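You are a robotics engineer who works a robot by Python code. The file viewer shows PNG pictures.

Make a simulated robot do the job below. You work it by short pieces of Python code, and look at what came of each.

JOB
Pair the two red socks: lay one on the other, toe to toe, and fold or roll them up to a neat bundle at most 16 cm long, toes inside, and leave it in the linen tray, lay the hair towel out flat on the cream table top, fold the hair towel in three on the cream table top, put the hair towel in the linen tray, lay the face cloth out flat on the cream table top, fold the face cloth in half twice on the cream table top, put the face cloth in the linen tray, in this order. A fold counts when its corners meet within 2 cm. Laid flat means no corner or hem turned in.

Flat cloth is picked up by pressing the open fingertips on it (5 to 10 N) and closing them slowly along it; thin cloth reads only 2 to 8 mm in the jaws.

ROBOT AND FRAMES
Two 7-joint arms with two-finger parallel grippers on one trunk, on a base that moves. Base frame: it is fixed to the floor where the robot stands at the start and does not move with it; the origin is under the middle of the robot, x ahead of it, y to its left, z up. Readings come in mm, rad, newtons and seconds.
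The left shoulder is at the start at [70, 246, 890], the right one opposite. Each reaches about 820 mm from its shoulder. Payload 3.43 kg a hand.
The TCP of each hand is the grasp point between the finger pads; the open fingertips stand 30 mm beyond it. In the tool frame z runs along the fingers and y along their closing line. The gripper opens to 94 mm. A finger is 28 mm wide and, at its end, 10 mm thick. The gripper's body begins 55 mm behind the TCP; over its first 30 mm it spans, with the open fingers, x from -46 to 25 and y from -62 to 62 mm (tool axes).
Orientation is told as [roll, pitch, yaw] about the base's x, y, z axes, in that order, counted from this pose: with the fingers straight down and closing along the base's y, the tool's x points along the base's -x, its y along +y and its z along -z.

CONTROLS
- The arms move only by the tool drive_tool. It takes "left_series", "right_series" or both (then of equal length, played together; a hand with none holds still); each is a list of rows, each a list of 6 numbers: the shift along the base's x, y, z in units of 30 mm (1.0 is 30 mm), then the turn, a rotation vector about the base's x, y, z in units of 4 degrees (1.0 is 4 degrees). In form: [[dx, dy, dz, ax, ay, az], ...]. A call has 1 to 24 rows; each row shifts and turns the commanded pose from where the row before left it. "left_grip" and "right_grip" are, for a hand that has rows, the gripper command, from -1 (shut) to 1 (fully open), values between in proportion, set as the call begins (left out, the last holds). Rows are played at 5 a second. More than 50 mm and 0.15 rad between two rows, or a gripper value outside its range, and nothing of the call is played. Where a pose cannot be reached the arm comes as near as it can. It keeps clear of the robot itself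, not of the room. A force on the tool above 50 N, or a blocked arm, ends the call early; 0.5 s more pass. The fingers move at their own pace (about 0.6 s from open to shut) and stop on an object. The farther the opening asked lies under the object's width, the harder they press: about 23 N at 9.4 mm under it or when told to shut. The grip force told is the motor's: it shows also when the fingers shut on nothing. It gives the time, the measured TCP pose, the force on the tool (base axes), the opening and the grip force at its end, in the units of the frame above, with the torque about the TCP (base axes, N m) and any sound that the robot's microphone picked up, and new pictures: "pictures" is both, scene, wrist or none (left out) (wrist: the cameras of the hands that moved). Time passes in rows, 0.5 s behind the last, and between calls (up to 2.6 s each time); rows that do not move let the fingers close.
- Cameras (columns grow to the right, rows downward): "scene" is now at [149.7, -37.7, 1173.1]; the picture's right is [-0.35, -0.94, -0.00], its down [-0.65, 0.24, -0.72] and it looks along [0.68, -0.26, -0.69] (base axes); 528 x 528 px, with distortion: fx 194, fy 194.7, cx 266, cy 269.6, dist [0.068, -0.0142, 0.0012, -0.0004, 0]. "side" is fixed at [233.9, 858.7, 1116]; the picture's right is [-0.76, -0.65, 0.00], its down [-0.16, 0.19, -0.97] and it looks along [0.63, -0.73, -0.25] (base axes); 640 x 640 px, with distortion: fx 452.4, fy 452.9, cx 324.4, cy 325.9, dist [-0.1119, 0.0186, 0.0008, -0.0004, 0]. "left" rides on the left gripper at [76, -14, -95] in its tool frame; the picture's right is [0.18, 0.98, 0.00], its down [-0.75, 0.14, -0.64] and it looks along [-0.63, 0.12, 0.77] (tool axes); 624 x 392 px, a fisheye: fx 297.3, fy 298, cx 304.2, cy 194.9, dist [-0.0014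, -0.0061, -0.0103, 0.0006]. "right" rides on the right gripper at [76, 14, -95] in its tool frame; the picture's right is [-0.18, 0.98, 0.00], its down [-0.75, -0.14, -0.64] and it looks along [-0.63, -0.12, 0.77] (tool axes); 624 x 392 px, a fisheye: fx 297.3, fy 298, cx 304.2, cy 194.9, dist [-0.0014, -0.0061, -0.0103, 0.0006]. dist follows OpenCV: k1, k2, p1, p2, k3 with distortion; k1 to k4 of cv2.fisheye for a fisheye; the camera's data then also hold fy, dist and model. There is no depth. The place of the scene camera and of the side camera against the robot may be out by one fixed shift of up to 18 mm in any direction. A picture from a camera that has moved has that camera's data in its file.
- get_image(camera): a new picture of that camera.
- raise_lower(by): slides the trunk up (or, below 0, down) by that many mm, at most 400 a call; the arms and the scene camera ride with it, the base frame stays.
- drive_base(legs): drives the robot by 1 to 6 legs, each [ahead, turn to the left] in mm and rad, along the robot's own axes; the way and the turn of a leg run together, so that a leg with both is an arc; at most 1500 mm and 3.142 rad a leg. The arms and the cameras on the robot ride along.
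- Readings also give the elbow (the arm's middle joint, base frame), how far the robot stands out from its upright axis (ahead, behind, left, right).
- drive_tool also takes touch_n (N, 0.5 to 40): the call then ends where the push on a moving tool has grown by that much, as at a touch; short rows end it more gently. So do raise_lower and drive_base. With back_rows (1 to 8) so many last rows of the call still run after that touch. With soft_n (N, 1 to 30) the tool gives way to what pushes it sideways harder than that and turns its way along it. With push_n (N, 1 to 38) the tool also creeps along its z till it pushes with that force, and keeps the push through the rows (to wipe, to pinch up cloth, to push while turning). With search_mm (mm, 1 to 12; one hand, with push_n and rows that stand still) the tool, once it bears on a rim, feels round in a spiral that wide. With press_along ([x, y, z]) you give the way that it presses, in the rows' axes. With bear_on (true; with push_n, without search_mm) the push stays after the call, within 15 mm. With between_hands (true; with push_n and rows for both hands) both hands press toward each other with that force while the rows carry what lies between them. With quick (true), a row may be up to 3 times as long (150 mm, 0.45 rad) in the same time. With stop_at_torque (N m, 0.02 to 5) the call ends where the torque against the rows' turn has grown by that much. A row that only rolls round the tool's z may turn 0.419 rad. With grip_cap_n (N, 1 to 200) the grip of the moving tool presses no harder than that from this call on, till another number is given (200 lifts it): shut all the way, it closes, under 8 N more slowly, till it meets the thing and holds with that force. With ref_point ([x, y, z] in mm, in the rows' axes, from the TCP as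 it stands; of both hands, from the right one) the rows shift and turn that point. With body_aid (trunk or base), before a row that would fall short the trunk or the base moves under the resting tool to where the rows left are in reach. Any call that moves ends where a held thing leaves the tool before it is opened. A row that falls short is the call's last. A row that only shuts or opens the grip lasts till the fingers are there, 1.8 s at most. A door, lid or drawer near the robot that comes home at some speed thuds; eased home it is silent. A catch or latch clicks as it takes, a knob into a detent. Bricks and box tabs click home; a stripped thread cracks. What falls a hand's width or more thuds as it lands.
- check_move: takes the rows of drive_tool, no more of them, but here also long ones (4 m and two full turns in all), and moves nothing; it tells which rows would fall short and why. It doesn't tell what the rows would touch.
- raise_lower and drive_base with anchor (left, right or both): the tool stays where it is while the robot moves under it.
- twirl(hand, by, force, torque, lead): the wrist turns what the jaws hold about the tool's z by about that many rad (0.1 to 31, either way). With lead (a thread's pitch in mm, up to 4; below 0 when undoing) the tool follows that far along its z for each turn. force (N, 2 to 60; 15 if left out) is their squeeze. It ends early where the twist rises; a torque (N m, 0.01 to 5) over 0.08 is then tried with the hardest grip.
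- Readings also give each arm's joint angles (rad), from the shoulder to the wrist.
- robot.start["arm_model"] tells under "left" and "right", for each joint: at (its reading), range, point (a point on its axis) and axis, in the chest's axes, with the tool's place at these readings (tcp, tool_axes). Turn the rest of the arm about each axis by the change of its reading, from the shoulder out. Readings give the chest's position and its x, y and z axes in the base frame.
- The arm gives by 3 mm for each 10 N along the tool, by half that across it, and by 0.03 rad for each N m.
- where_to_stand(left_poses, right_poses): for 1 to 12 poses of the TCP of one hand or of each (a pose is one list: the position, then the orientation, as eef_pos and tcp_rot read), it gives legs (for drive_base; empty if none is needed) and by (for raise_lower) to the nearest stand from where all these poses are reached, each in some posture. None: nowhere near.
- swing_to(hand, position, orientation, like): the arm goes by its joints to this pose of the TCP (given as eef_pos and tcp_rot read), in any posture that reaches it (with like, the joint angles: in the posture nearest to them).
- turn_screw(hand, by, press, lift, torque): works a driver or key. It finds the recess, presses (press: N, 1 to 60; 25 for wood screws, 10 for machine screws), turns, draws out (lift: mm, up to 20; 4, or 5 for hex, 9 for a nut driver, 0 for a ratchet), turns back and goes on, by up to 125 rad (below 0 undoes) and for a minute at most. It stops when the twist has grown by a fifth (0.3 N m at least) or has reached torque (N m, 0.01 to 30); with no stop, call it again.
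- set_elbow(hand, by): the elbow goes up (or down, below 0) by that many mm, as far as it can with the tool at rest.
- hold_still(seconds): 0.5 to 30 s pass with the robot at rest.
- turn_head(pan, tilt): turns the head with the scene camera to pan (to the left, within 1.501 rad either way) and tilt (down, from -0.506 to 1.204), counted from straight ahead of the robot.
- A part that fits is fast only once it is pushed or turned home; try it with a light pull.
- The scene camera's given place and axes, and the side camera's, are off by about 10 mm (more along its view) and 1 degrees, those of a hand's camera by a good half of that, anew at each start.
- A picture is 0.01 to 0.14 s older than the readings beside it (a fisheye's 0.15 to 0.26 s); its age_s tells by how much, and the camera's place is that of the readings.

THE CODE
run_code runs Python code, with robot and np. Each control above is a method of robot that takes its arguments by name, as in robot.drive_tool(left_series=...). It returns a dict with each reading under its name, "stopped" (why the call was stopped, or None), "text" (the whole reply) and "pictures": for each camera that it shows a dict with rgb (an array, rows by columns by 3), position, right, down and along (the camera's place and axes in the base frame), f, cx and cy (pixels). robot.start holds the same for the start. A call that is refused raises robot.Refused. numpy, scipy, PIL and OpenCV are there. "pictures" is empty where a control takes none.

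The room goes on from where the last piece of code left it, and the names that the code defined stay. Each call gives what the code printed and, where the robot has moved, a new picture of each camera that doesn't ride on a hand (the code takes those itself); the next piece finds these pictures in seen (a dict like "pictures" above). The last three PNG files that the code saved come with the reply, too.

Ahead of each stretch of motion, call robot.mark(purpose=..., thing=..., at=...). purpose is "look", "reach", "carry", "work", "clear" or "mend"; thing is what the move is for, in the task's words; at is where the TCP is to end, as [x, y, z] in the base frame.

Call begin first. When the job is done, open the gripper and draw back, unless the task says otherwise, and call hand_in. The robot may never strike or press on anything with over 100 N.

Request:
begin()

```text
The code runs in /workdir/runs/start0.
clock: 0.0
left_eef_pos: [505.4, 88.0, 1100.4]
left_tcp_rot: [0.0, 0.001, 0.001]
left_wrist_force: [0.1, -0.6, -0.7]
left_torque: [0.0, -0.03, -0.03]
left_grip_width: 93.7
left_gripper_force: 0.0
left_joint angles: [2.63, -0.103, 0.499, 0.648, 0.925, -2.639, 1.511]
left_elbow: [230.3, 200.0, 1127.0]
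right_eef_pos: [386.9, -297.9, 1048.3]
right_tcp_rot: [0.0, 0.0, 0.0]
right_wrist_force: [0.4, -0.4, 0.9]
right_torque: [0.02, -0.02, -0.01]
right_grip_width: 94.0
right_gripper_force: 0.1
right_joint angles: [2.854, 0.906, 0.972, 1.621, 1.157, 2.717, 2.632]
right_elbow: [140.1, -456.9, 1074.8]
trunk travel left (down, up): [-470.0, 370.0]
robot x, y, heading: [0.3, -0.1, 0.0]
stands out: [552.0, 272.0, 309.0, 537.0]
chest position: [0.4, -0.2, 890.0]
chest axes: [[1.0, 0.0, -0.0001], [0.0, 1.0, 0.0001], [0.0001, -0.0001, 1.0]]
head pan, tilt: [-0.361, 0.761]
at 0 s; pictures: scene, side
```

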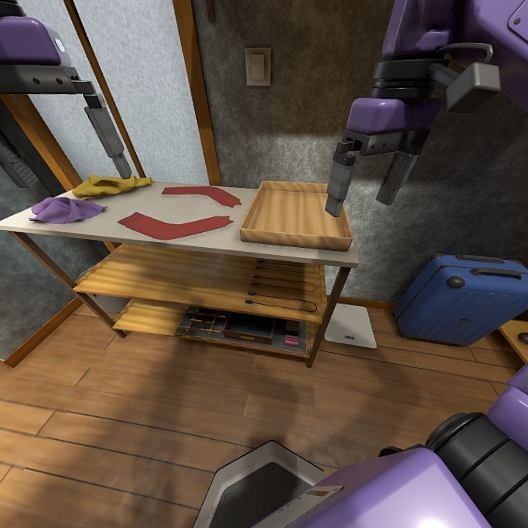

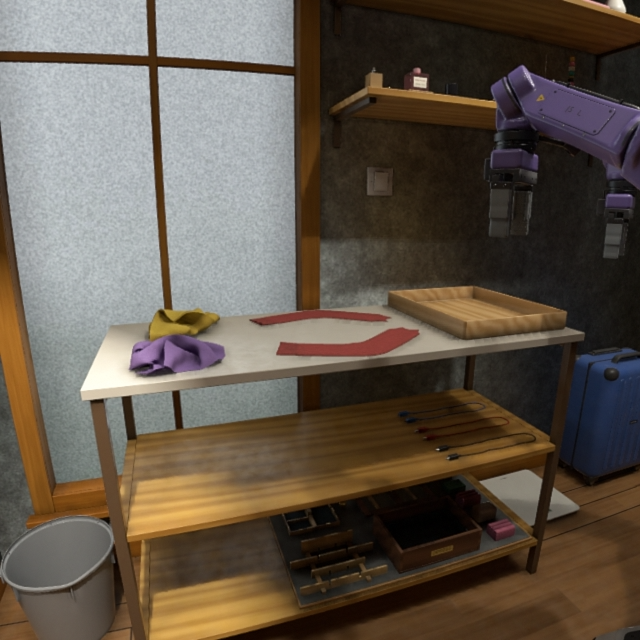

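```python
import numpy as np, cv2, json
from PIL import Image
s=robot.start
for k,v in s.items():
    if k=='pictures':
        for c,p in v.items():
            print(c,{kk:(vv if kk!='rgb' else vv.shape) for kk,vv in p.items()})
    else: print(k,v)
Image.fromarray(s['pictures']['scene']['rgb']).crop((0,130,400,330)).resize((1600,800),Image.LANCZOS).save('a.png')
Image.fromarray(s['pictures']['side']['rgb']).crop((60,260,620,420)).resize((1680,480),Image.LANCZOS).save('b.png')
```

```text
stopped None
text clock: 0.0
left_eef_pos: [505.4, 88.0, 1100.4]
left_tcp_rot: [0.0, 0.001, 0.001]
left_wrist_force: [0.1, -0.6, -0.7]
left_torque: [0.0, -0.03, -0.03]
left_grip_width: 93.7
left_gripper_force: 0.0
left_joint angles: [2.63, -0.103, 0.499, 0.648, 0.925, -2.639, 1.511]
left_elbow: [230.3, 200.0, 1127.0]
right_eef_pos: [386.9, -297.9, 1048.3]
right_tcp_rot: [0.0, 0.0, 0.0]
right_wrist_force: [0.4, -0.4, 0.9]
right_torque: [0.02, -0.02, -0.01]
right_grip_width: 94.0
right_gripper_force: 0.1
right_joint angles: [2.854, 0.906, 0.972, 1.621, 1.157, 2.717, 2.632]
right_elbow: [140.1, -456.9, 1074.8]
trunk travel left (down, up): [-470.0, 370.0]
robot x, y, heading: [0.3, -0.1, 0.0]
stands out: [552.0, 272.0, 309.0, 537.0]
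chest position: [0.4, -0.2, 890.0]
chest axes: [[1.0, 0.0, -0.0001], [0.0, 1.0, 0.0001], [0.0001, -0.0001, 1.0]]
head pan, tilt: [-0.361, 0.761]
clock 0.0
left_eef_pos [505.4, 88.0, 1100.4]
left_tcp_rot [0.0, 0.001, 0.001]
left_wrist_force [0.1, -0.6, -0.7]
left_torque [0.0, -0.03, -0.03]
left_grip_width 93.7
left_gripper_force 0.0
left_joint angles [2.63, -0.103, 0.499, 0.648, 0.925, -2.639, 1.511]
left_elbow [230.3, 200.0, 1127.0]
right_eef_pos [386.9, -297.9, 1048.3]
right_tcp_rot [0.0, 0.0, 0.0]
right_wrist_force [0.4, -0.4, 0.9]
right_torque [0.02, -0.02, -0.01]
right_grip_width 94.0
right_gripper_force 0.1
right_joint angles [2.854, 0.906, 0.972, 1.621, 1.157, 2.717, 2.632]
right_elbow [140.1, -456.9, 1074.8]
trunk travel left (down, up) [-470.0, 370.0]
robot x, y, heading [0.3, -0.1, 0.0]
stands out [552.0, 272.0, 309.0, 537.0]
chest position [0.4, -0.2, 890.0]
chest axes [[1.0, 0.0, -0.0001], [0.0, 1.0, 0.0001], [0.0001, -0.0001, 1.0]]
head pan, tilt [-0.361, 0.761]
scene {'position': array([ 149.7,  -37.7, 1173.1]), 'right': array([-3.537e-01, -9.354e-01, -1.000e-04]), 'down': array([-0.6451,  0.244 , -0.7242]), 'along': array([ 0.6774, -0.2561, -0.6896]), 'f': 194.0, 'cx': 266.0, 'cy': 269.6, 'fy': 194.7, 'dist': array([ 0.068 , -0.0142,  0.0012, -0.0004,  0.    ]), 'model': 'radial', 'age_s': 0.05, 'rgb': (528, 528, 3)}
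right {'position': array([ 311.4, -284.1, 1142.6]), 'right': array([1.832e-01, 9.831e-01, 9.000e-04]), 'down': array([ 0.7543, -0.1413,  0.6411]), 'along': array([ 0.6304, -0.1167, -0.7674]), 'f': 297.3, 'cx': 304.2, 'cy': 194.9, 'fy': 298.0, 'dist': array([-0.0014, -0.0061, -0.0103,  0.0006]), 'model': 'fisheye', 'age_s': 0.199, 'rgb': (392, 624, 3)}
left {'position': array([ 426.3,   73.6, 1195.4]), 'right': array([-1.839e-01,  9.829e-01, -7.000e-04]), 'down': array([0.7538, 0.1414, 0.6417]), 'along': array([ 0.6309,  0.1175, -0.7669]), 'f': 297.3, 'cx': 304.2, 'cy': 194.9, 'fy': 298.0, 'dist': array([-0.0014, -0.0061, -0.0103,  0.0006]), 'model': 'fisheye', 'age_s': 0.224, 'rgb': (392, 624, 3)}
side {'position': array([ 233.9,  858.7, 1116. ]), 'right': array([-0.7574, -0.6529,  0.    ]), 'down': array([-0.1644,  0.1907, -0.9678]), 'along': array([ 0.6319, -0.733 , -0.2518]), 'f': 452.4, 'cx': 324.4, 'cy': 325.9, 'fy': 452.9, 'dist': array([-0.1119,  0.0186,  0.0008, -0.0004,  0.    ]), 'model': 'radial', 'age_s': 0.09, 'rgb': (640, 640, 3)}
arm_model {'left': {'at': [2.62951, -0.1028, 0.49882, 0.64682, 0.92433, -2.63841, 1.51111], 'range': [[-1.15192, 2.96706], [-0.40143, 2.56563], [-2.56563, 2.56563], [0.03491, 2.51327], [-2.86234, 2.86234], [-2.86234, 2.86234], [-3.00197, 3.00197]], 'point': [[69.9, 177.2, 0.1], [69.9, 246.4, 0.0], [112.2, 237.5, 75.4], [233.0, 202.6, 237.1], [313.6, 172.6, 307.4], [503.7, 88.8, 400.0], [503.7, 88.8, 345.0]], 'axis': [[0.0, -1.0, 0.0001], [-0.8718, 0.0001, 0.4899], [-0.4873, 0.1024, -0.8672], [0.4611, 0.8735, -0.1559], [-0.8357, 0.3685, -0.4071], [-0.8646, -0.0515, 0.4998], [-0.0005, 0.0, 1.0]], 'slides': [False, False, False, False, False, False, False], 'tcp': [503.8, 88.8, 210.0], 'tool_axes': [[-1.0, 0.0002, -0.0005], [0.0002,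 1.0, 0.0], [0.0005, 0.0, -1.0]]}, 'right': {'at': [2.85396, 0.90635, 0.97215, 1.62141, 1.15628, 2.71713, 2.63213], 'range': [[-1.15192, 2.96706], [-0.40143, 2.56563], [-2.56563, 2.56563], [0.03491, 2.51327], [-2.86234, 2.86234], [-2.86234, 2.86234], [-3.00197, 3.00197]], 'point': [[69.9, -177.0, 0.1], [69.9, -246.2, 0.1], [85.1, -314.5, 51.5], [142.0, -459.0, 185.1], [224.8, -422.8, 249.7], [387.5, -298.0, 348.2], [387.5, -298.0, 293.2]], 'axis': [[0.0, -1.0, 0.0001], [0.9589, 0.0, -0.2836], [0.1749, -0.7872, 0.5914], [-0.6663, 0.3476, 0.6597], [0.7151, 0.5487, 0.4332], [0.4225, 0.7559, -0.5001], [0.0001, 0.0, -1.0]], 'slides': [False, False, False, False, False, False, False], 'tcp': [387.5, -298.0, 158.2], 'tool_axes': [[-1.0, 0.0, -0.0001], [0.0, 1.0, 0.0], [0.0001, 0.0, -1.0]]}}
at 0 s; pictures: a.png, b.png
```

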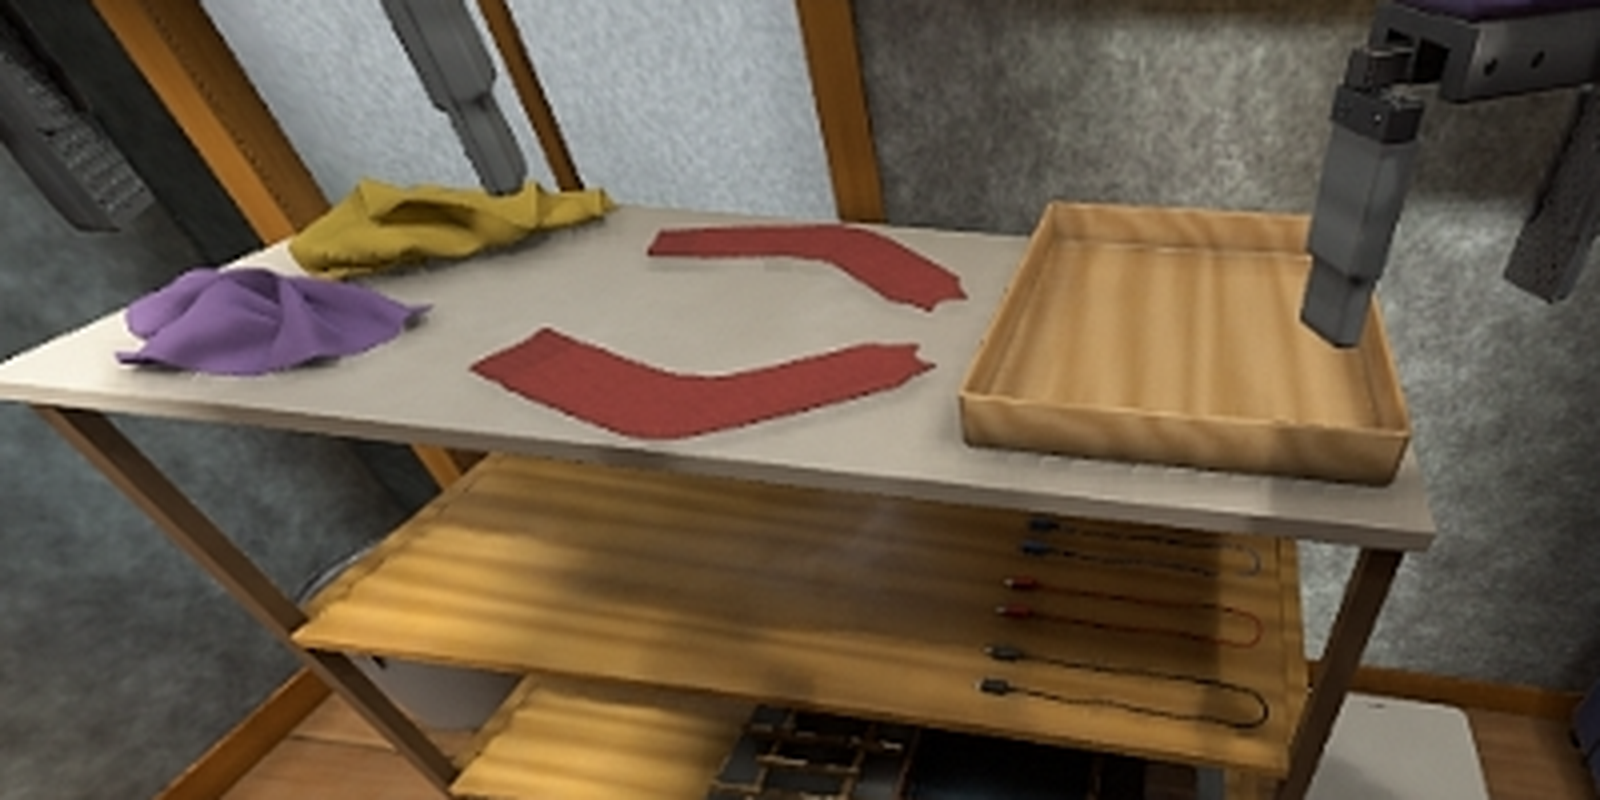

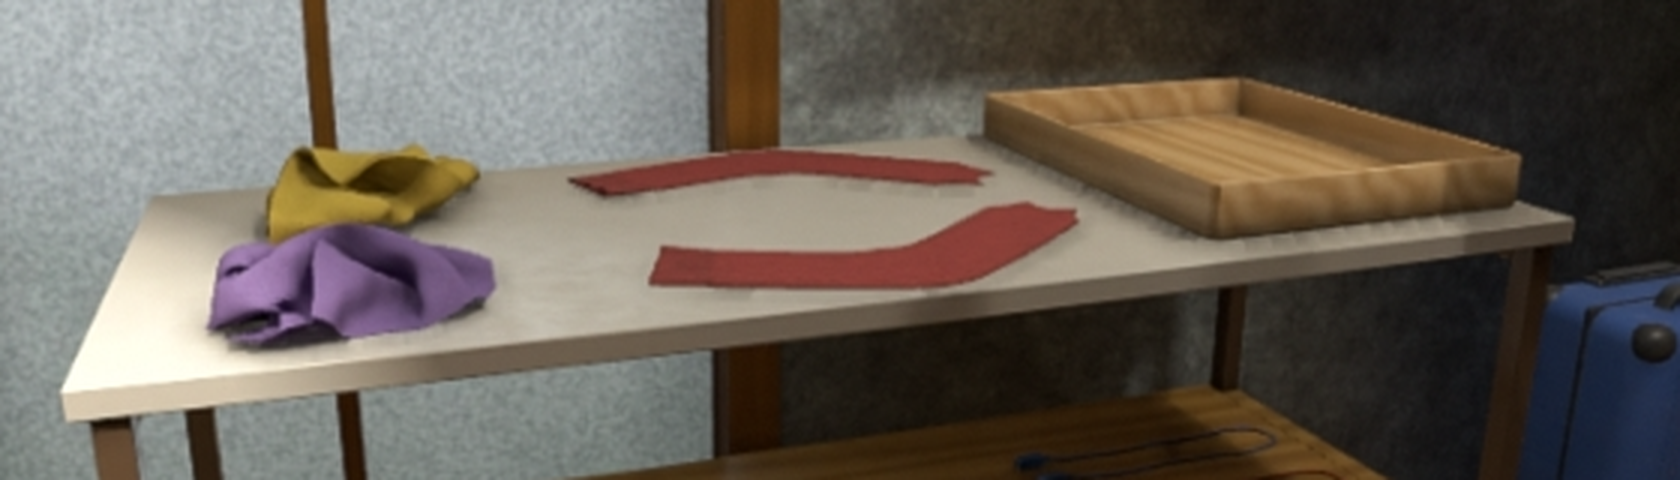

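```python
def Kof(p): return np.array([[p['f'],0,p['cx']],[0,p.get('fy',p['f']),p['cy']],[0,0,1.]])
def Rof(p): return np.array([p['right'],p['down'],p['along']],float)
def ray(p,uv):
    uv=np.array(uv,float).reshape(-1,1,2)
    if p['model']=='fisheye': n=cv2.fisheye.undistortPoints(uv,Kof(p),np.array(p['dist'],float))
    else: n=cv2.undistortPointsIter(uv,Kof(p),np.array(p['dist'],float),None,None,(3,100,1e-9))
    n=n.reshape(-1,2); d=np.c_[n,np.ones(len(n))]@Rof(p)
    return d/np.linalg.norm(d,axis=1,keepdims=True)
def proj(p,X):
    X=np.array(X,float).reshape(-1,3); c=(X-p['position'])@Rof(p).T
    if p['model']=='fisheye':
        r=np.hypot(c[:,0],c[:,1]); th=np.arctan2(r,c[:,2]); k=p['dist']
        td=th*(1+k[0]*th**2+k[1]*th**4+k[2]*th**6+k[3]*th**8); s=td/np.maximum(r,1e-9)
        uv=np.c_[p['f']*c[:,0]*s+p['cx'],p['fy']*c[:,1]*s+p['cy']]
        uv[th>1.5]=-1e4
        return uv
    z=np.maximum(c[:,2],1e-6);x=c[:,0]/z;y=c[:,1]/z;r2=x*x+y*y;k1,k2,p1,p2,k3=p['dist']
    q=1+k1*r2+k2*r2**2+k3*r2**3
    uv=np.c_[p['f']*(x*q+2*p1*x*y+p2*(r2+2*x*x))+p['cx'],p['fy']*(y*q+p1*(r2+2*y*y)+2*p2*x*y)+p['cy']]
    uv[(c[:,2]<1)|(r2>4.2)]=-1e4
    return uv
def onz(p,uv,z):
    d=ray(p,uv); t=(z-p['position'][2])/d[:,2]; return p['position']+d*t[:,None]
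def tri(obs):
    A=np.zeros((3,3));b=np.zeros(3)
    for p,uv in obs:
        d=ray(p,uv)[0];M=np.eye(3)-np.outer(d,d);A+=M;b+=M@p['position']
    X=np.linalg.solve(A,b)
    return X,[float(np.linalg.norm(proj(p,X)[0]-uv)) for p,uv in obs]
P0=robot.start['pictures']
sc,sd=P0['scene'],P0['side']
def A(u,v): return (u/4-.5,v/4+130-.5)
def B(u,v): return (u/3+60-.5,v/3+260-.5)
pairs={'tableFR':(A(1435,532),B(1572,218)),'trayFLtop':(A(962,394),B(1218,186)),'trayFRtop':(A(1410,434),B(1521,155)),'trayBLtop':(A(1052,202),B(987,94)),'trayFLbot':(A(965,443),B(1218,236)),
'sockcuffN':(A(471,369),B(650,285)),'sockcuffF':(A(545,328),B(661,246)),'sock2cuffN':(A(648,255),B(607,195)),'sock2cuffF':(A(660,231),B(568,180)),'toe':(A(936,366),B(1075,222))}
for k,(a,b) in pairs.items():
    X,e=tri([(sc,a),(sd,b)]);print(k,X.round(),np.round(e,1))
Image.fromarray(P0['left']['rgb']).resize((1248,784),Image.LANCZOS).save('a.png')
Image.fromarray(P0['right']['rgb']).resize((1248,784),Image.LANCZOS).save('b.png')
```

```text
tableFR [ 438. -418.  814.] [0.3 0.3]
trayFLtop [ 655. -145.  858.] [0.2 0.3]
trayFRtop [ 488. -418.  863.] [0.3 0.3]
trayBLtop [1000. -343.  862.] [0.6 0.7]
trayFLbot [ 651. -142.  818.] [0.1 0.2]
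sockcuffN [915. 227. 812.] [0.3 0.4]
sockcuffF [961. 171. 819.] [0.4 0.5]
sock2cuffN [1119.   86.  815.] [0.6 0.8]
sock2cuffF [1188.   73.  815.] [0.7 0.9]
toe [ 787. -152.  806.] [1.1 1.5]
at 0 s; pictures: a.png, b.png
```

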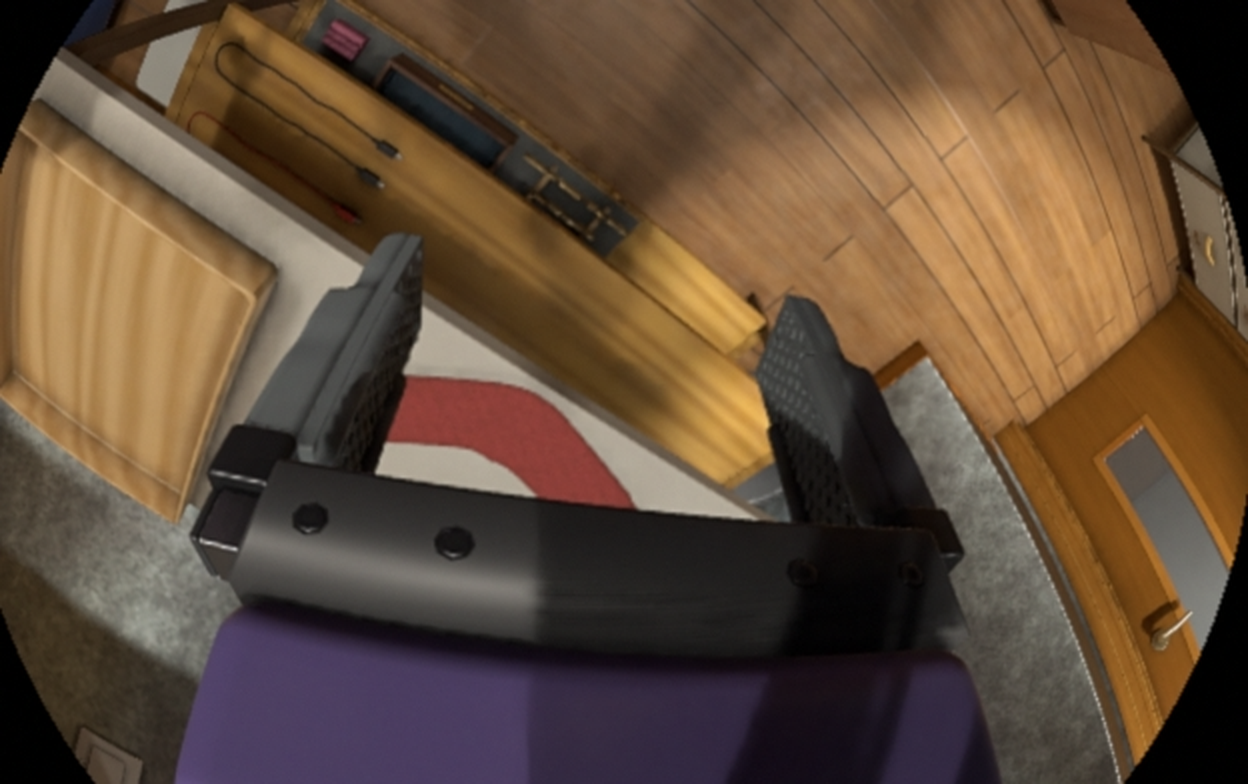

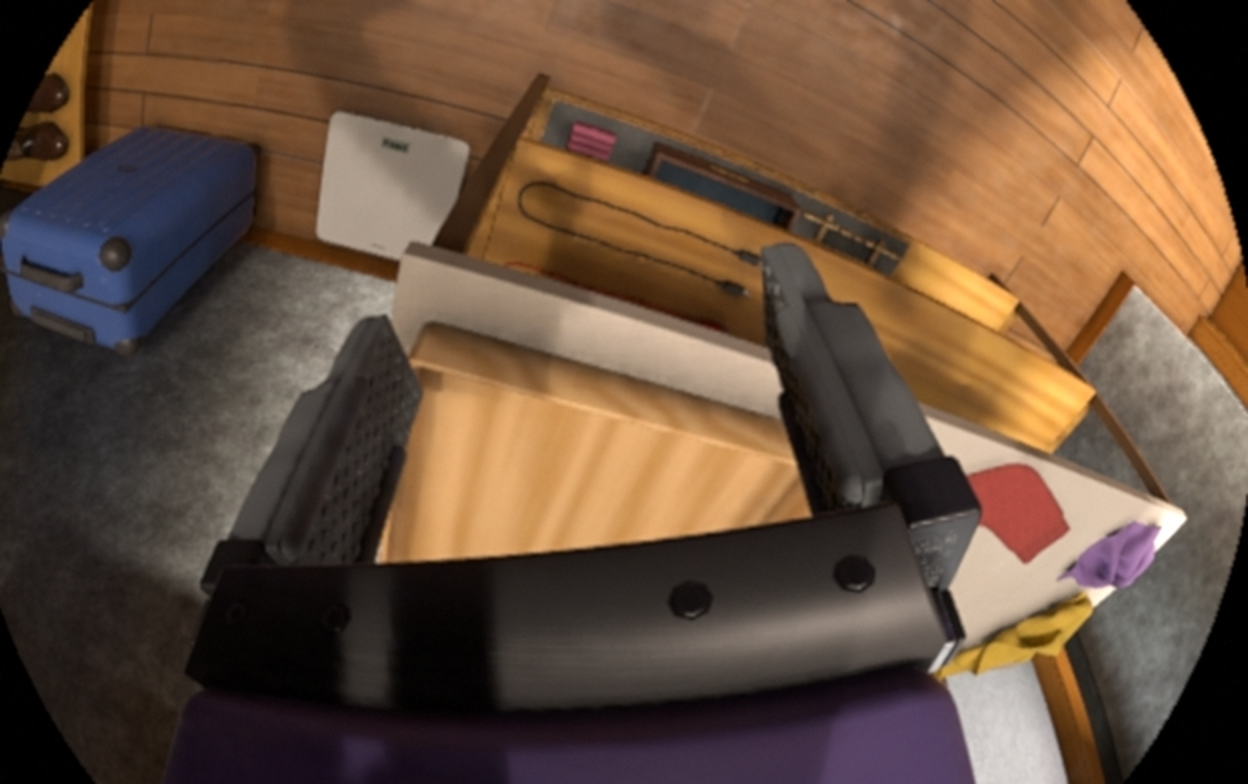

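```python
ZT=814.
def C3(u,v): return (u/2-.5,v/2-.5)
print('FL',onz(sd,[B(63,391)],ZT),'BL',onz(sd,[B(153,197)],ZT),'FR',onz(sd,[B(1572,218)],ZT),onz(sc,[A(1435,532)],ZT), onz(P0['right'],[C3(409,243),C3(1187,517)],ZT))
print(onz(sc,[A(0,380),A(600,438),A(640,205),A(1030,237)],ZT))
FR=onz(sd,[B(1572,218)],ZT)[0];FL=onz(sd,[B(63,391)],ZT)[0]
d=FL-FR;print(np.linalg.norm(d),np.degrees(np.arctan2(d[1],d[0]))-90)
```

```text
FL [[1025.89334015  596.92731751  814.        ]] BL [[1441.11872258  355.17099699  814.        ]] FR [[ 437.16286947 -414.49846618  814.        ]] [[ 439.21396805 -418.6212511   814.        ]] [[ 439.7276995  -435.55364246  814.        ]
 [1016.63226852  540.84218919  814.        ]]
[[1006.63263731  560.31129797  814.        ]
 [ 761.23697094  120.83245259  814.        ]
 [1274.65001614   93.5562136   814.        ]
 [1028.61882064 -325.09649599  814.        ]]
1170.2929902513256 -30.202818404383663
at 0 s; pictures: none, as the robot has not moved
```

```python
TH=np.radians(-30.3)
TO=np.array([438.,-416.,0])
U=np.array([np.cos(TH),np.sin(TH),0]);V=np.array([-np.sin(TH),np.cos(TH),0]);Z=np.array([0,0,1.])
def W(u,v,z=None): return TO+u*U+v*V+(ZT if z is None else z)*Z
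def T(X):
    X=np.array(X,float); d=X-TO; return np.stack([d@U,d@V,X[...,2]],-1)
def ortho(p,u0=-40,u1=520,v0=-40,v1=1210,s=1.3,z=None,grid=50,fn=None,marks=None):
    z=ZT if z is None else z
    us=u1-np.arange(int((u1-u0)*s))/s; vs=v1-np.arange(int((v1-v0)*s))/s
    vv,uu=np.meshgrid(vs,us)
    X=TO+uu.reshape(-1,1)*U+vv.reshape(-1,1)*V+z*Z
    uv=proj(p,X).astype(np.float32).reshape(len(us),len(vs),2)
    im=cv2.remap(p['rgb'],uv[...,0],uv[...,1],cv2.INTER_CUBIC)
    if grid:
        ov=im.copy()
        for u in range(int(np.ceil(u0/grid))*grid,int(u1)+1,grid):
            r=int(round((u1-u)*s));cv2.line(ov,(0,r),(im.shape[1],r),(0,255,255),1)
        for v in range(int(np.ceil(v0/grid))*grid,int(v1)+1,grid):
            c=int(round((v1-v)*s));cv2.line(ov,(c,0),(c,im.shape[0]),(0,255,255),1)
        im=cv2.addWeighted(ov,.25,im,.75,0)
        for u in range(int(np.ceil(u0/grid))*grid,int(u1)+1,grid):
            cv2.putText(im,str(u),(2,int((u1-u)*s)-2),0,.42,(0,0,255),1,cv2.LINE_AA)
        for v in range(int(np.ceil(v0/grid))*grid,int(v1)+1,grid):
            cv2.putText(im,str(v),(int((v1-v)*s)+2,12),0,.42,(0,0,255),1,cv2.LINE_AA)
    if marks is not None:
        for m in marks: cv2.circle(im,(int(round((v1-m[1])*s)),int(round((u1-m[0])*s))),4,(0,255,0),1,cv2.LINE_AA)
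    if fn: Image.fromarray(im).save(fn)
    return im
ortho(sc,fn='a.png');ortho(sd,fn='b.png');
print(T([0,0,0]))
```

```text
[-588.05074267  138.18944982    0.        ]
at 0 s; pictures: a.png, b.png
```

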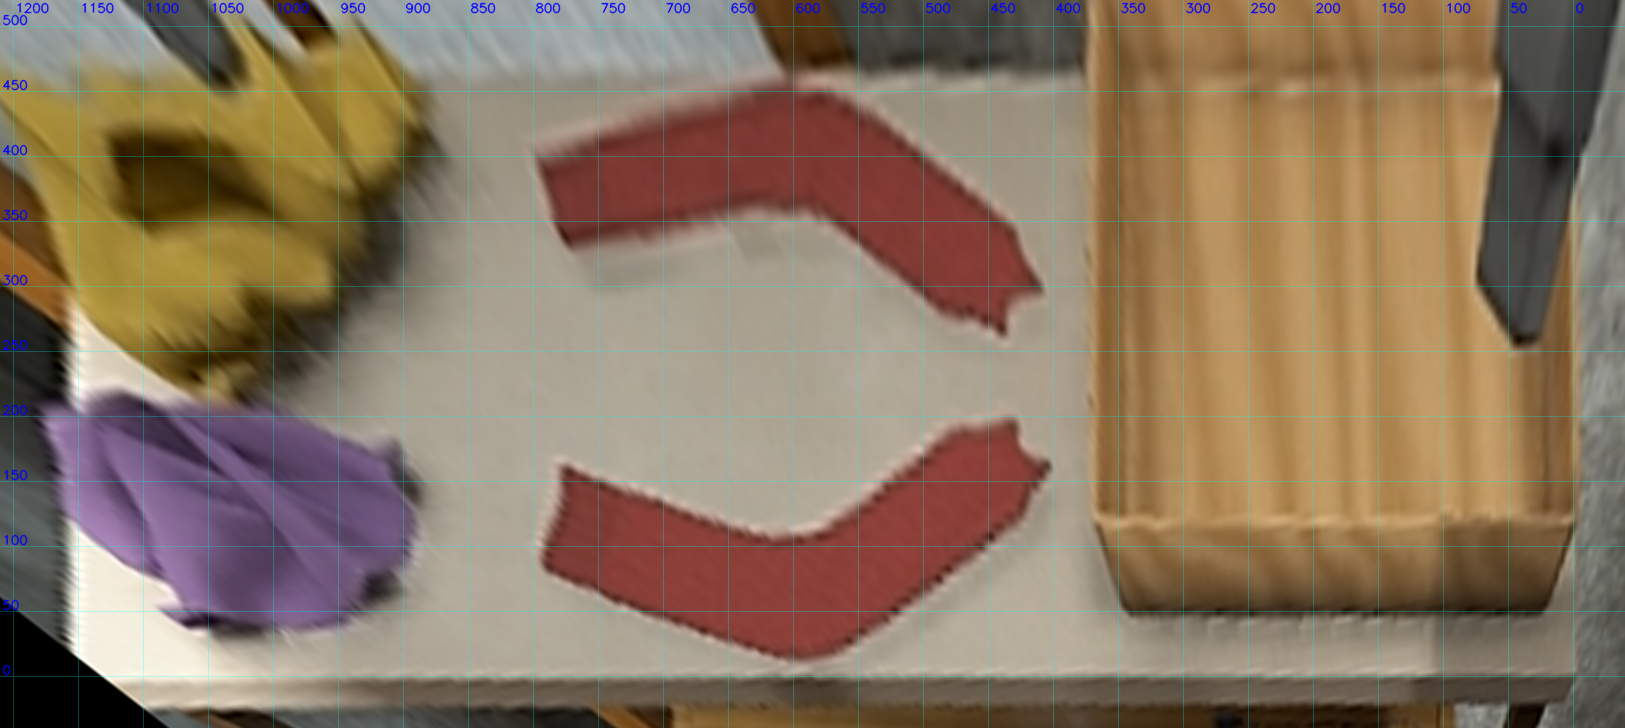

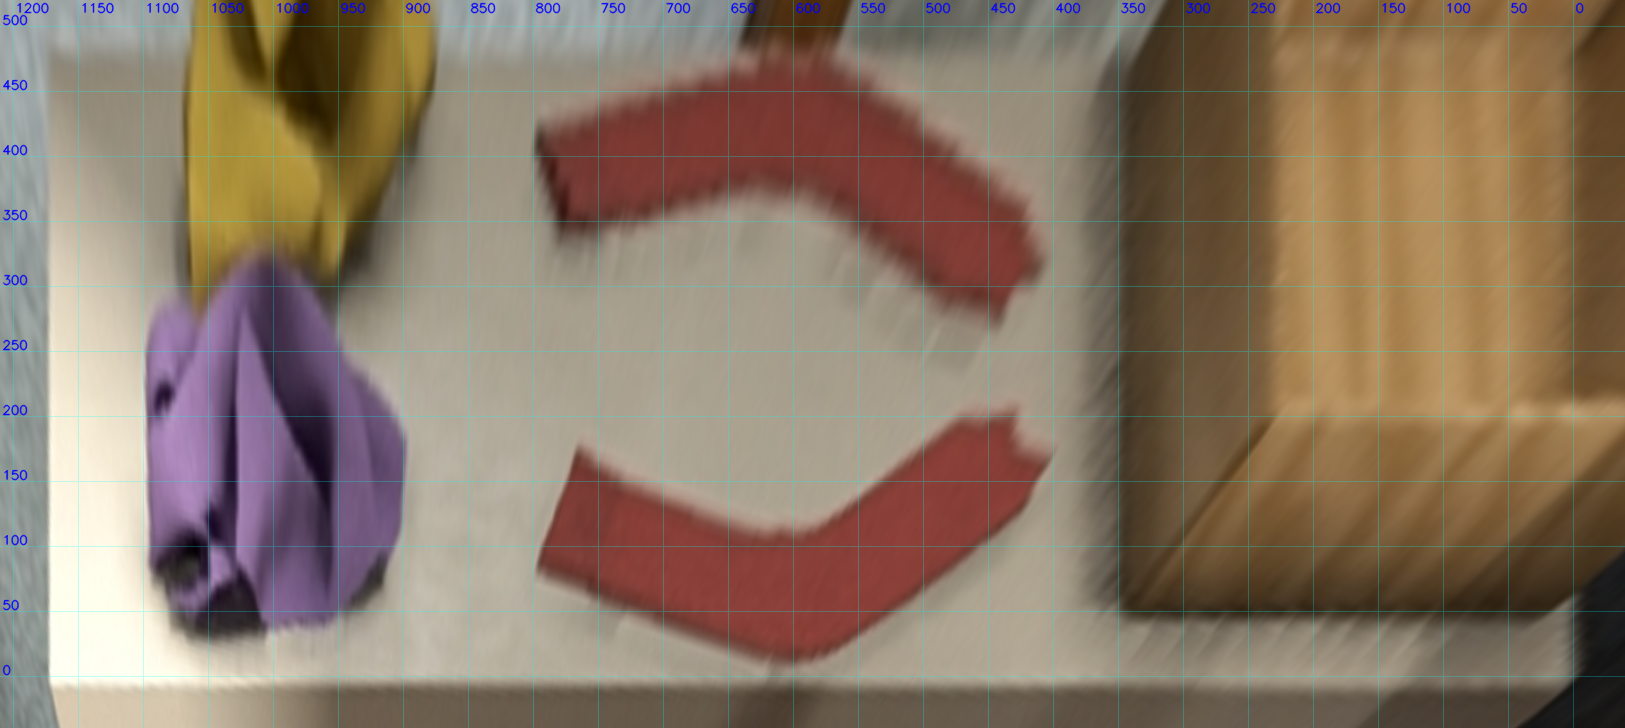

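```python
import os
print(os.cpu_count())
from scipy.spatial.transform import Rotation as Rot
from scipy.optimize import least_squares
AM=robot.start['arm_model']
R0=np.diag([-1.,1,-1])
def rod(a,t):
    K=np.array([[0,-a[2],a[1]],[a[2],0,-a[0]],[-a[1],a[0],0]]);return np.eye(3)+np.sin(t)*K+(1-np.cos(t))*K@K
ARM={h:dict(at=np.array(m['at']),rng=np.array(m['range']),pt=np.array(m['point']),ax=np.array(m['axis'])/np.linalg.norm(m['axis'],axis=1,keepdims=True),tcp=np.array(m['tcp']),R=np.array(m['tool_axes']).T) for h,m in AM.items()}
def fk(h,q,full=False):
    m=ARM[h];R=np.eye(3);t=np.zeros(3);ps=[];axs=[]
    for i in range(7):
        ps.append(R@m['pt'][i]+t);axs.append(R@m['ax'][i])
        Ri=rod(m['ax'][i],q[i]-m['at'][i]);ti=m['pt'][i]-Ri@m['pt'][i]
        t=R@ti+t;R=R@Ri
    p=R@m['tcp']+t;Rt=R@m['R']
    return (p,Rt,np.array(ps),np.array(axs)) if full else (p,Rt)
def ik(h,p,R,q0,it=80,mar=0.05):
    m=ARM[h];q=np.array(q0,float);lo=m['rng'][:,0]+mar;hi=m['rng'][:,1]-mar
    for k in range(it):
        pp,RR,ps,axs=fk(h,q,True)
        e=np.r_[(p-pp)/300,Rot.from_matrix(R@RR.T).as_rotvec()]
        if np.linalg.norm(e)<1e-3:break
        J=np.r_[np.cross(axs,pp-ps).T/300,axs.T]
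        w=np.ones(7)
        for _ in range(3):
            Jw=J*w;dq=w*(Jw.T@np.linalg.solve(Jw@Jw.T+1e-3*np.eye(6),e))
            bad=((q<=lo+1e-6)&(dq<0))|((q>=hi-1e-6)&(dq>0))
            if not bad.any():break
            w[bad]=0
        dq*=min(1,0.3/max(1e-9,np.abs(dq).max()));q=np.clip(q+dq,lo,hi)
    return q,np.linalg.norm(e)
for h in ARM:
    print(h);p,R,ps,axs=fk(h,np.zeros(7),True);print(p.round(),R.round(2),ps.round(),axs.round(2),sep='\n')
for zz in (200,250,300,350,400): print(zz,onz(sc,[(272,440),(215,472),(330,470)],zz).round())
Image.fromarray(sc['rgb']).crop((150,400,450,528)).resize((1200,512),Image.LANCZOS).save('a.png')
```

```text
2
left
[  70.  246. -814.]
[[-1.  0.  0.]
 [ 0.  1.  0.]
 [-0.  0. -1.]]
[[  70.  177.    0.]
 [  70.  246.    0.]
 [  70.  246.  -87.]
 [  40.  246. -289.]
 [  70.  246. -396.]
 [  70.  246. -624.]
 [  70.  246. -679.]]
[[ 0.   -1.    0.  ]
 [ 1.    0.    0.  ]
 [-0.   -0.    1.  ]
 [ 0.    1.   -0.  ]
 [-0.    0.    1.  ]
 [-0.   -0.87  0.5 ]
 [-0.   -0.    1.  ]]
right
[  70. -246. -814.]
[[-1. -0.  0.]
 [-0.  1.  0.]
 [-0.  0. -1.]]
[[  70. -177.    0.]
 [  70. -246.    0.]
 [  70. -246.  -87.]
 [  40. -246. -289.]
 [  70. -246. -396.]
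 [  70. -246. -624.]
 [  70. -246. -679.]]
[[ 0.   -1.    0.  ]
 [-1.    0.   -0.  ]
 [ 0.   -0.   -1.  ]
 [-0.    1.   -0.  ]
 [ 0.   -0.   -1.  ]
 [ 0.   -0.87 -0.5 ]
 [ 0.    0.   -1.  ]]
200 [[ 244.  -97.  200.]
 [ 241.  112.  200.]
 [ 108. -255.  200.]]
250 [[ 239.  -94.  250.]
 [ 237.  104.  250.]
 [ 110. -244.  250.]]
300 [[ 234.  -91.  300.]
 [ 232.   97.  300.]
 [ 112. -233.  300.]]
350 [[ 230.  -88.  350.]
 [ 227.   89.  350.]
 [ 114. -221.  350.]]
400 [[ 225.  -85.  400.]
 [ 222.   81.  400.]
 [ 116. -210.  400.]]
at 0 s; pictures: a.png
```

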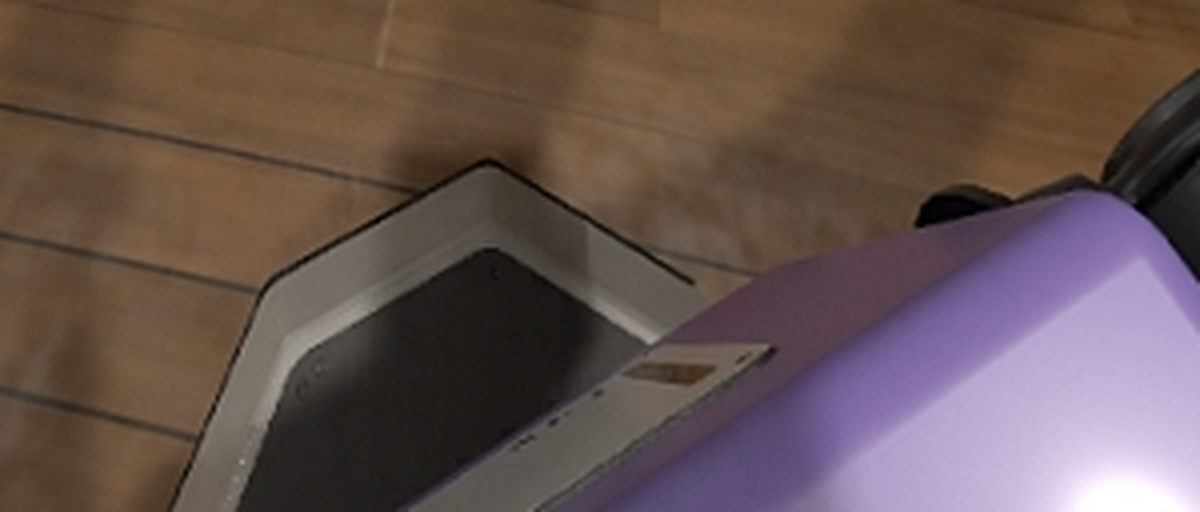

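```python
Image.fromarray(sd['rgb']).crop((290,0,640,220)).resize((1400,880),Image.LANCZOS).save('a.png')
Image.fromarray(sc['rgb']).crop((150,0,400,200)).resize((1000,800),Image.LANCZOS).save('b.png')
def onu(p,uv,u):
    d=ray(p,uv); t=(u-T(p['position'])[0])/(d@U); return T(p['position']+d*t[:,None])
X,e=tri([(sc,(258,67)),(sd,(380,181))]);print('switch',T(X),e)
print(onu(sd,[(330,108),(333,145),(335,5),(335,35)],500))
for uu in (250,300,350): print(uu,onu(sd,[(368,88),(495,100),(640,38),(500,14)],uu).round())
```

```text
switch [ 492.70846054  365.60204783 1197.02469578] [2.2387378814704673, 1.5980567737949283]
[[ 500.          527.57245307 1407.02147808]
 [ 500.          518.00153807 1302.58663496]
 [ 500.          512.6910998  1695.42629788]
 [ 500.          512.55536507 1612.22477269]]
250 [[ 250.  519. 1406.]
 [ 250.  140. 1414.]
 [ 250. -427. 1675.]
 [ 250.  135. 1639.]]
300 [[ 300.  497. 1419.]
 [ 300.  100. 1428.]
 [ 300. -493. 1701.]
 [ 300.   95. 1664.]]
350 [[ 350.  475. 1433.]
 [ 350.   60. 1442.]
 [ 350. -560. 1727.]
 [ 350.   55. 1688.]]
at 0 s; pictures: a.png, b.png
```

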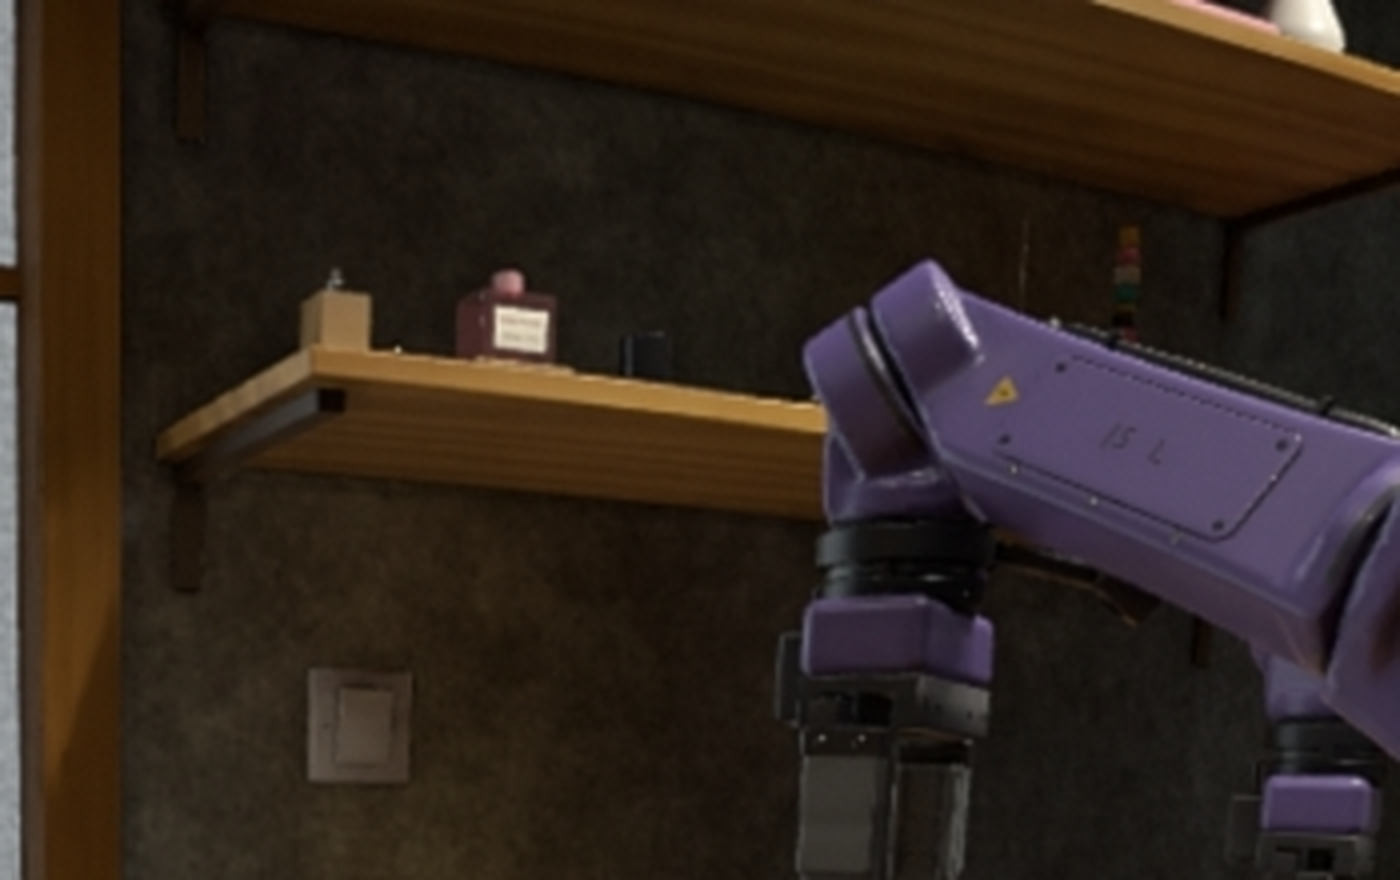

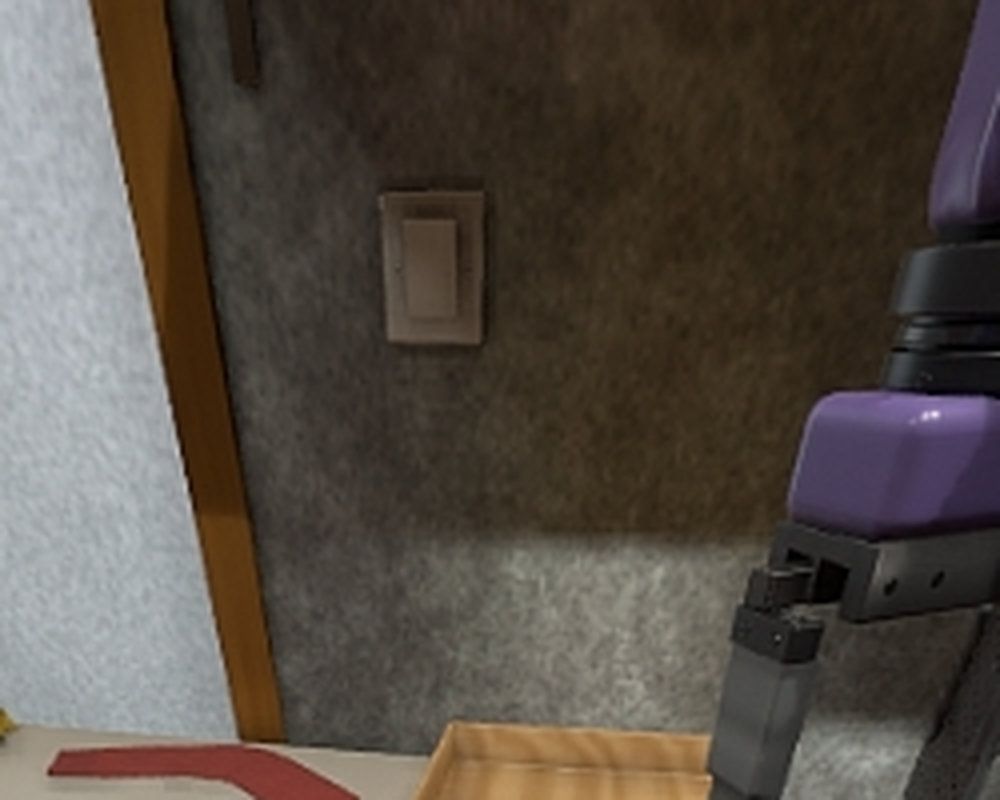

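```python
def simlegs(x,y,h,legs):
    for a,t in legs:
        if abs(t)<1e-9: x+=a*np.cos(h);y+=a*np.sin(h)
        else:
            r=a/t;x+=r*(np.sin(h+t)-np.sin(h));y+=-r*(np.cos(h+t)-np.cos(h));h+=t
    return x,y,h
goal=W(-310,570)
t1=np.radians(45)
def mk(p): return [[80.,t1],[p[0],0.],[p[1],TH-t1]]
sol=least_squares(lambda p:np.array(simlegs(0.3,-0.1,0,mk(p))[:2])-goal[:2],[240,240]).x
legs=[[float(a),float(b)] for a,b in mk(sol)];print(legs)
robot.mark(purpose='reach',thing='red socks',at=[float(x) for x in W(195,658,1100)])
r=robot.drive_base(legs=legs);print(r['text'])
```

```text
[[80.0, 0.7853981633974483], [248.52570114146997, 0.0], [227.6398208506209, -1.31423292675173]]
clock: 7.4
left_eef_pos: [944.5, 63.5, 1100.5]
left_tcp_rot: [0.001, 0.0, -0.515]
left_wrist_force: [0.2, 0.0, -0.4]
left_torque: [0.0, 0.02, -0.02]
left_grip_width: 93.7
left_gripper_force: 0.1
left_joint angles: [2.628, -0.103, 0.497, 0.646, 0.925, -2.639, 1.51]
left_elbow: [763.5, 297.6, 1127.3]
right_eef_pos: [651.5, -215.9, 1047.8]
right_tcp_rot: [0.001, -0.001, -0.518]
right_wrist_force: [0.1, 0.6, 0.1]
right_torque: [-0.02, 0.01, 0.0]
right_grip_width: 94.0
right_gripper_force: 0.1
right_joint angles: [2.854, 0.908, 0.974, 1.623, 1.155, 2.717, 2.634]
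right_elbow: [357.3, -231.6, 1074.2]
trunk travel left (down, up): [-470.0, 370.0]
robot x, y, heading: [462.3, 232.0, -0.521]
stands out: [552.0, 272.0, 309.0, 537.0]
chest position: [460.8, 233.6, 890.3]
chest axes: [[0.8696, -0.4938, -0.0003], [0.4938, 0.8696, 0.0004], [0.0001, -0.0004, 1.0]]
head pan, tilt: [-0.361, 0.761]
at 7 s; pictures: scene, side
```

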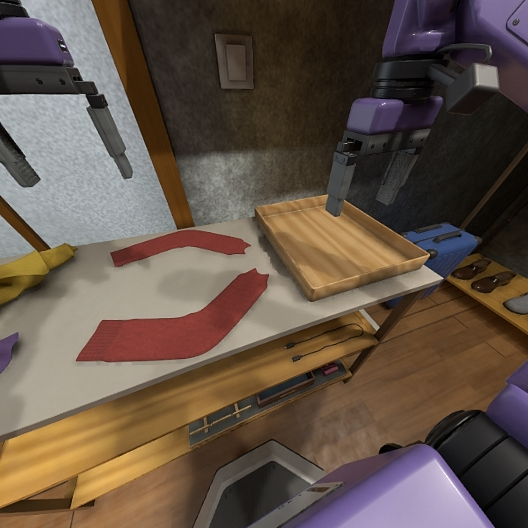

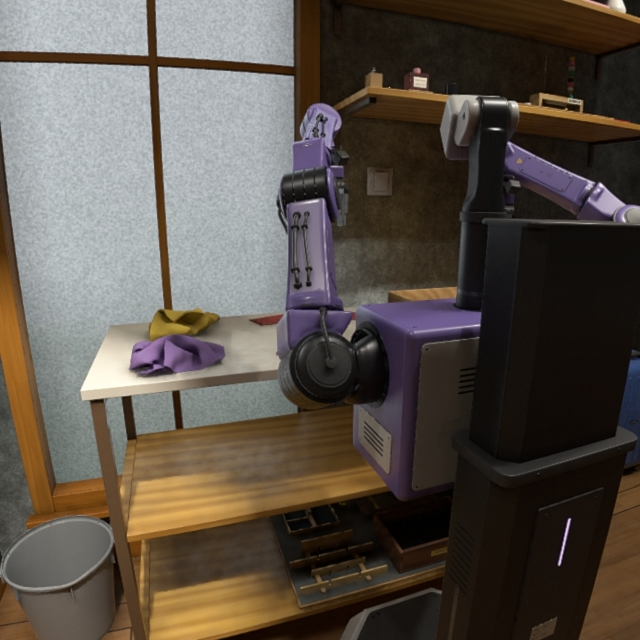

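```python
S_low=seen['scene']
robot.mark(purpose='reach',thing='red socks',at=r['left_eef_pos'])
r=robot.raise_lower(by=210,anchor='both');print(r['text'])
robot.mark(purpose='look',thing='red socks',at=r['left_eef_pos'])
r=robot.turn_head(pan=0.1,tilt=0.95)
S1=r['pictures']['scene']
def pic(c):
    x=robot.get_image(camera=c);return x['pictures'][c]
L1=pic('left');R1=pic('right')
ortho(S1,fn='a.png');ortho(L1,fn='b.png');ortho(R1,fn='c.png');
```

```text
clock: 11.3
left_eef_pos: [944.1, 63.2, 1097.4]
left_tcp_rot: [0.001, 0.0, -0.515]
left_wrist_force: [1.1, 0.2, -0.5]
left_torque: [0.02, 0.0, -0.01]
left_grip_width: 93.7
left_gripper_force: 0.0
left_joint angles: [2.747, -0.023, 0.429, 1.492, 0.297, -1.524, 0.895]
left_elbow: [753.4, 332.2, 1354.8]
right_eef_pos: [651.5, -215.6, 1047.4]
right_tcp_rot: [0.001, -0.001, -0.518]
right_wrist_force: [0.2, -0.4, -0.7]
right_torque: [0.01, 0.02, 0.03]
right_grip_width: 94.0
right_gripper_force: 0.1
right_joint angles: [1.508, 1.309, 2.077, 2.155, 0.799, 2.539, 3.014]
right_elbow: [354.1, -299.5, 1108.6]
trunk travel left (down, up): [-680.0, 160.0]
robot x, y, heading: [462.3, 232.0, -0.521]
stands out: [565.0, 272.0, 309.0, 592.0]
chest position: [461.3, 235.9, 1100.0]
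chest axes: [[0.8696, -0.4938, -0.0001], [0.4938, 0.8696, 0.0001], [0.0, -0.0001, 1.0]]
head pan, tilt: [-0.361, 0.761]
at 13 s; pictures: scene, side, a.png, b.png, c.png
```

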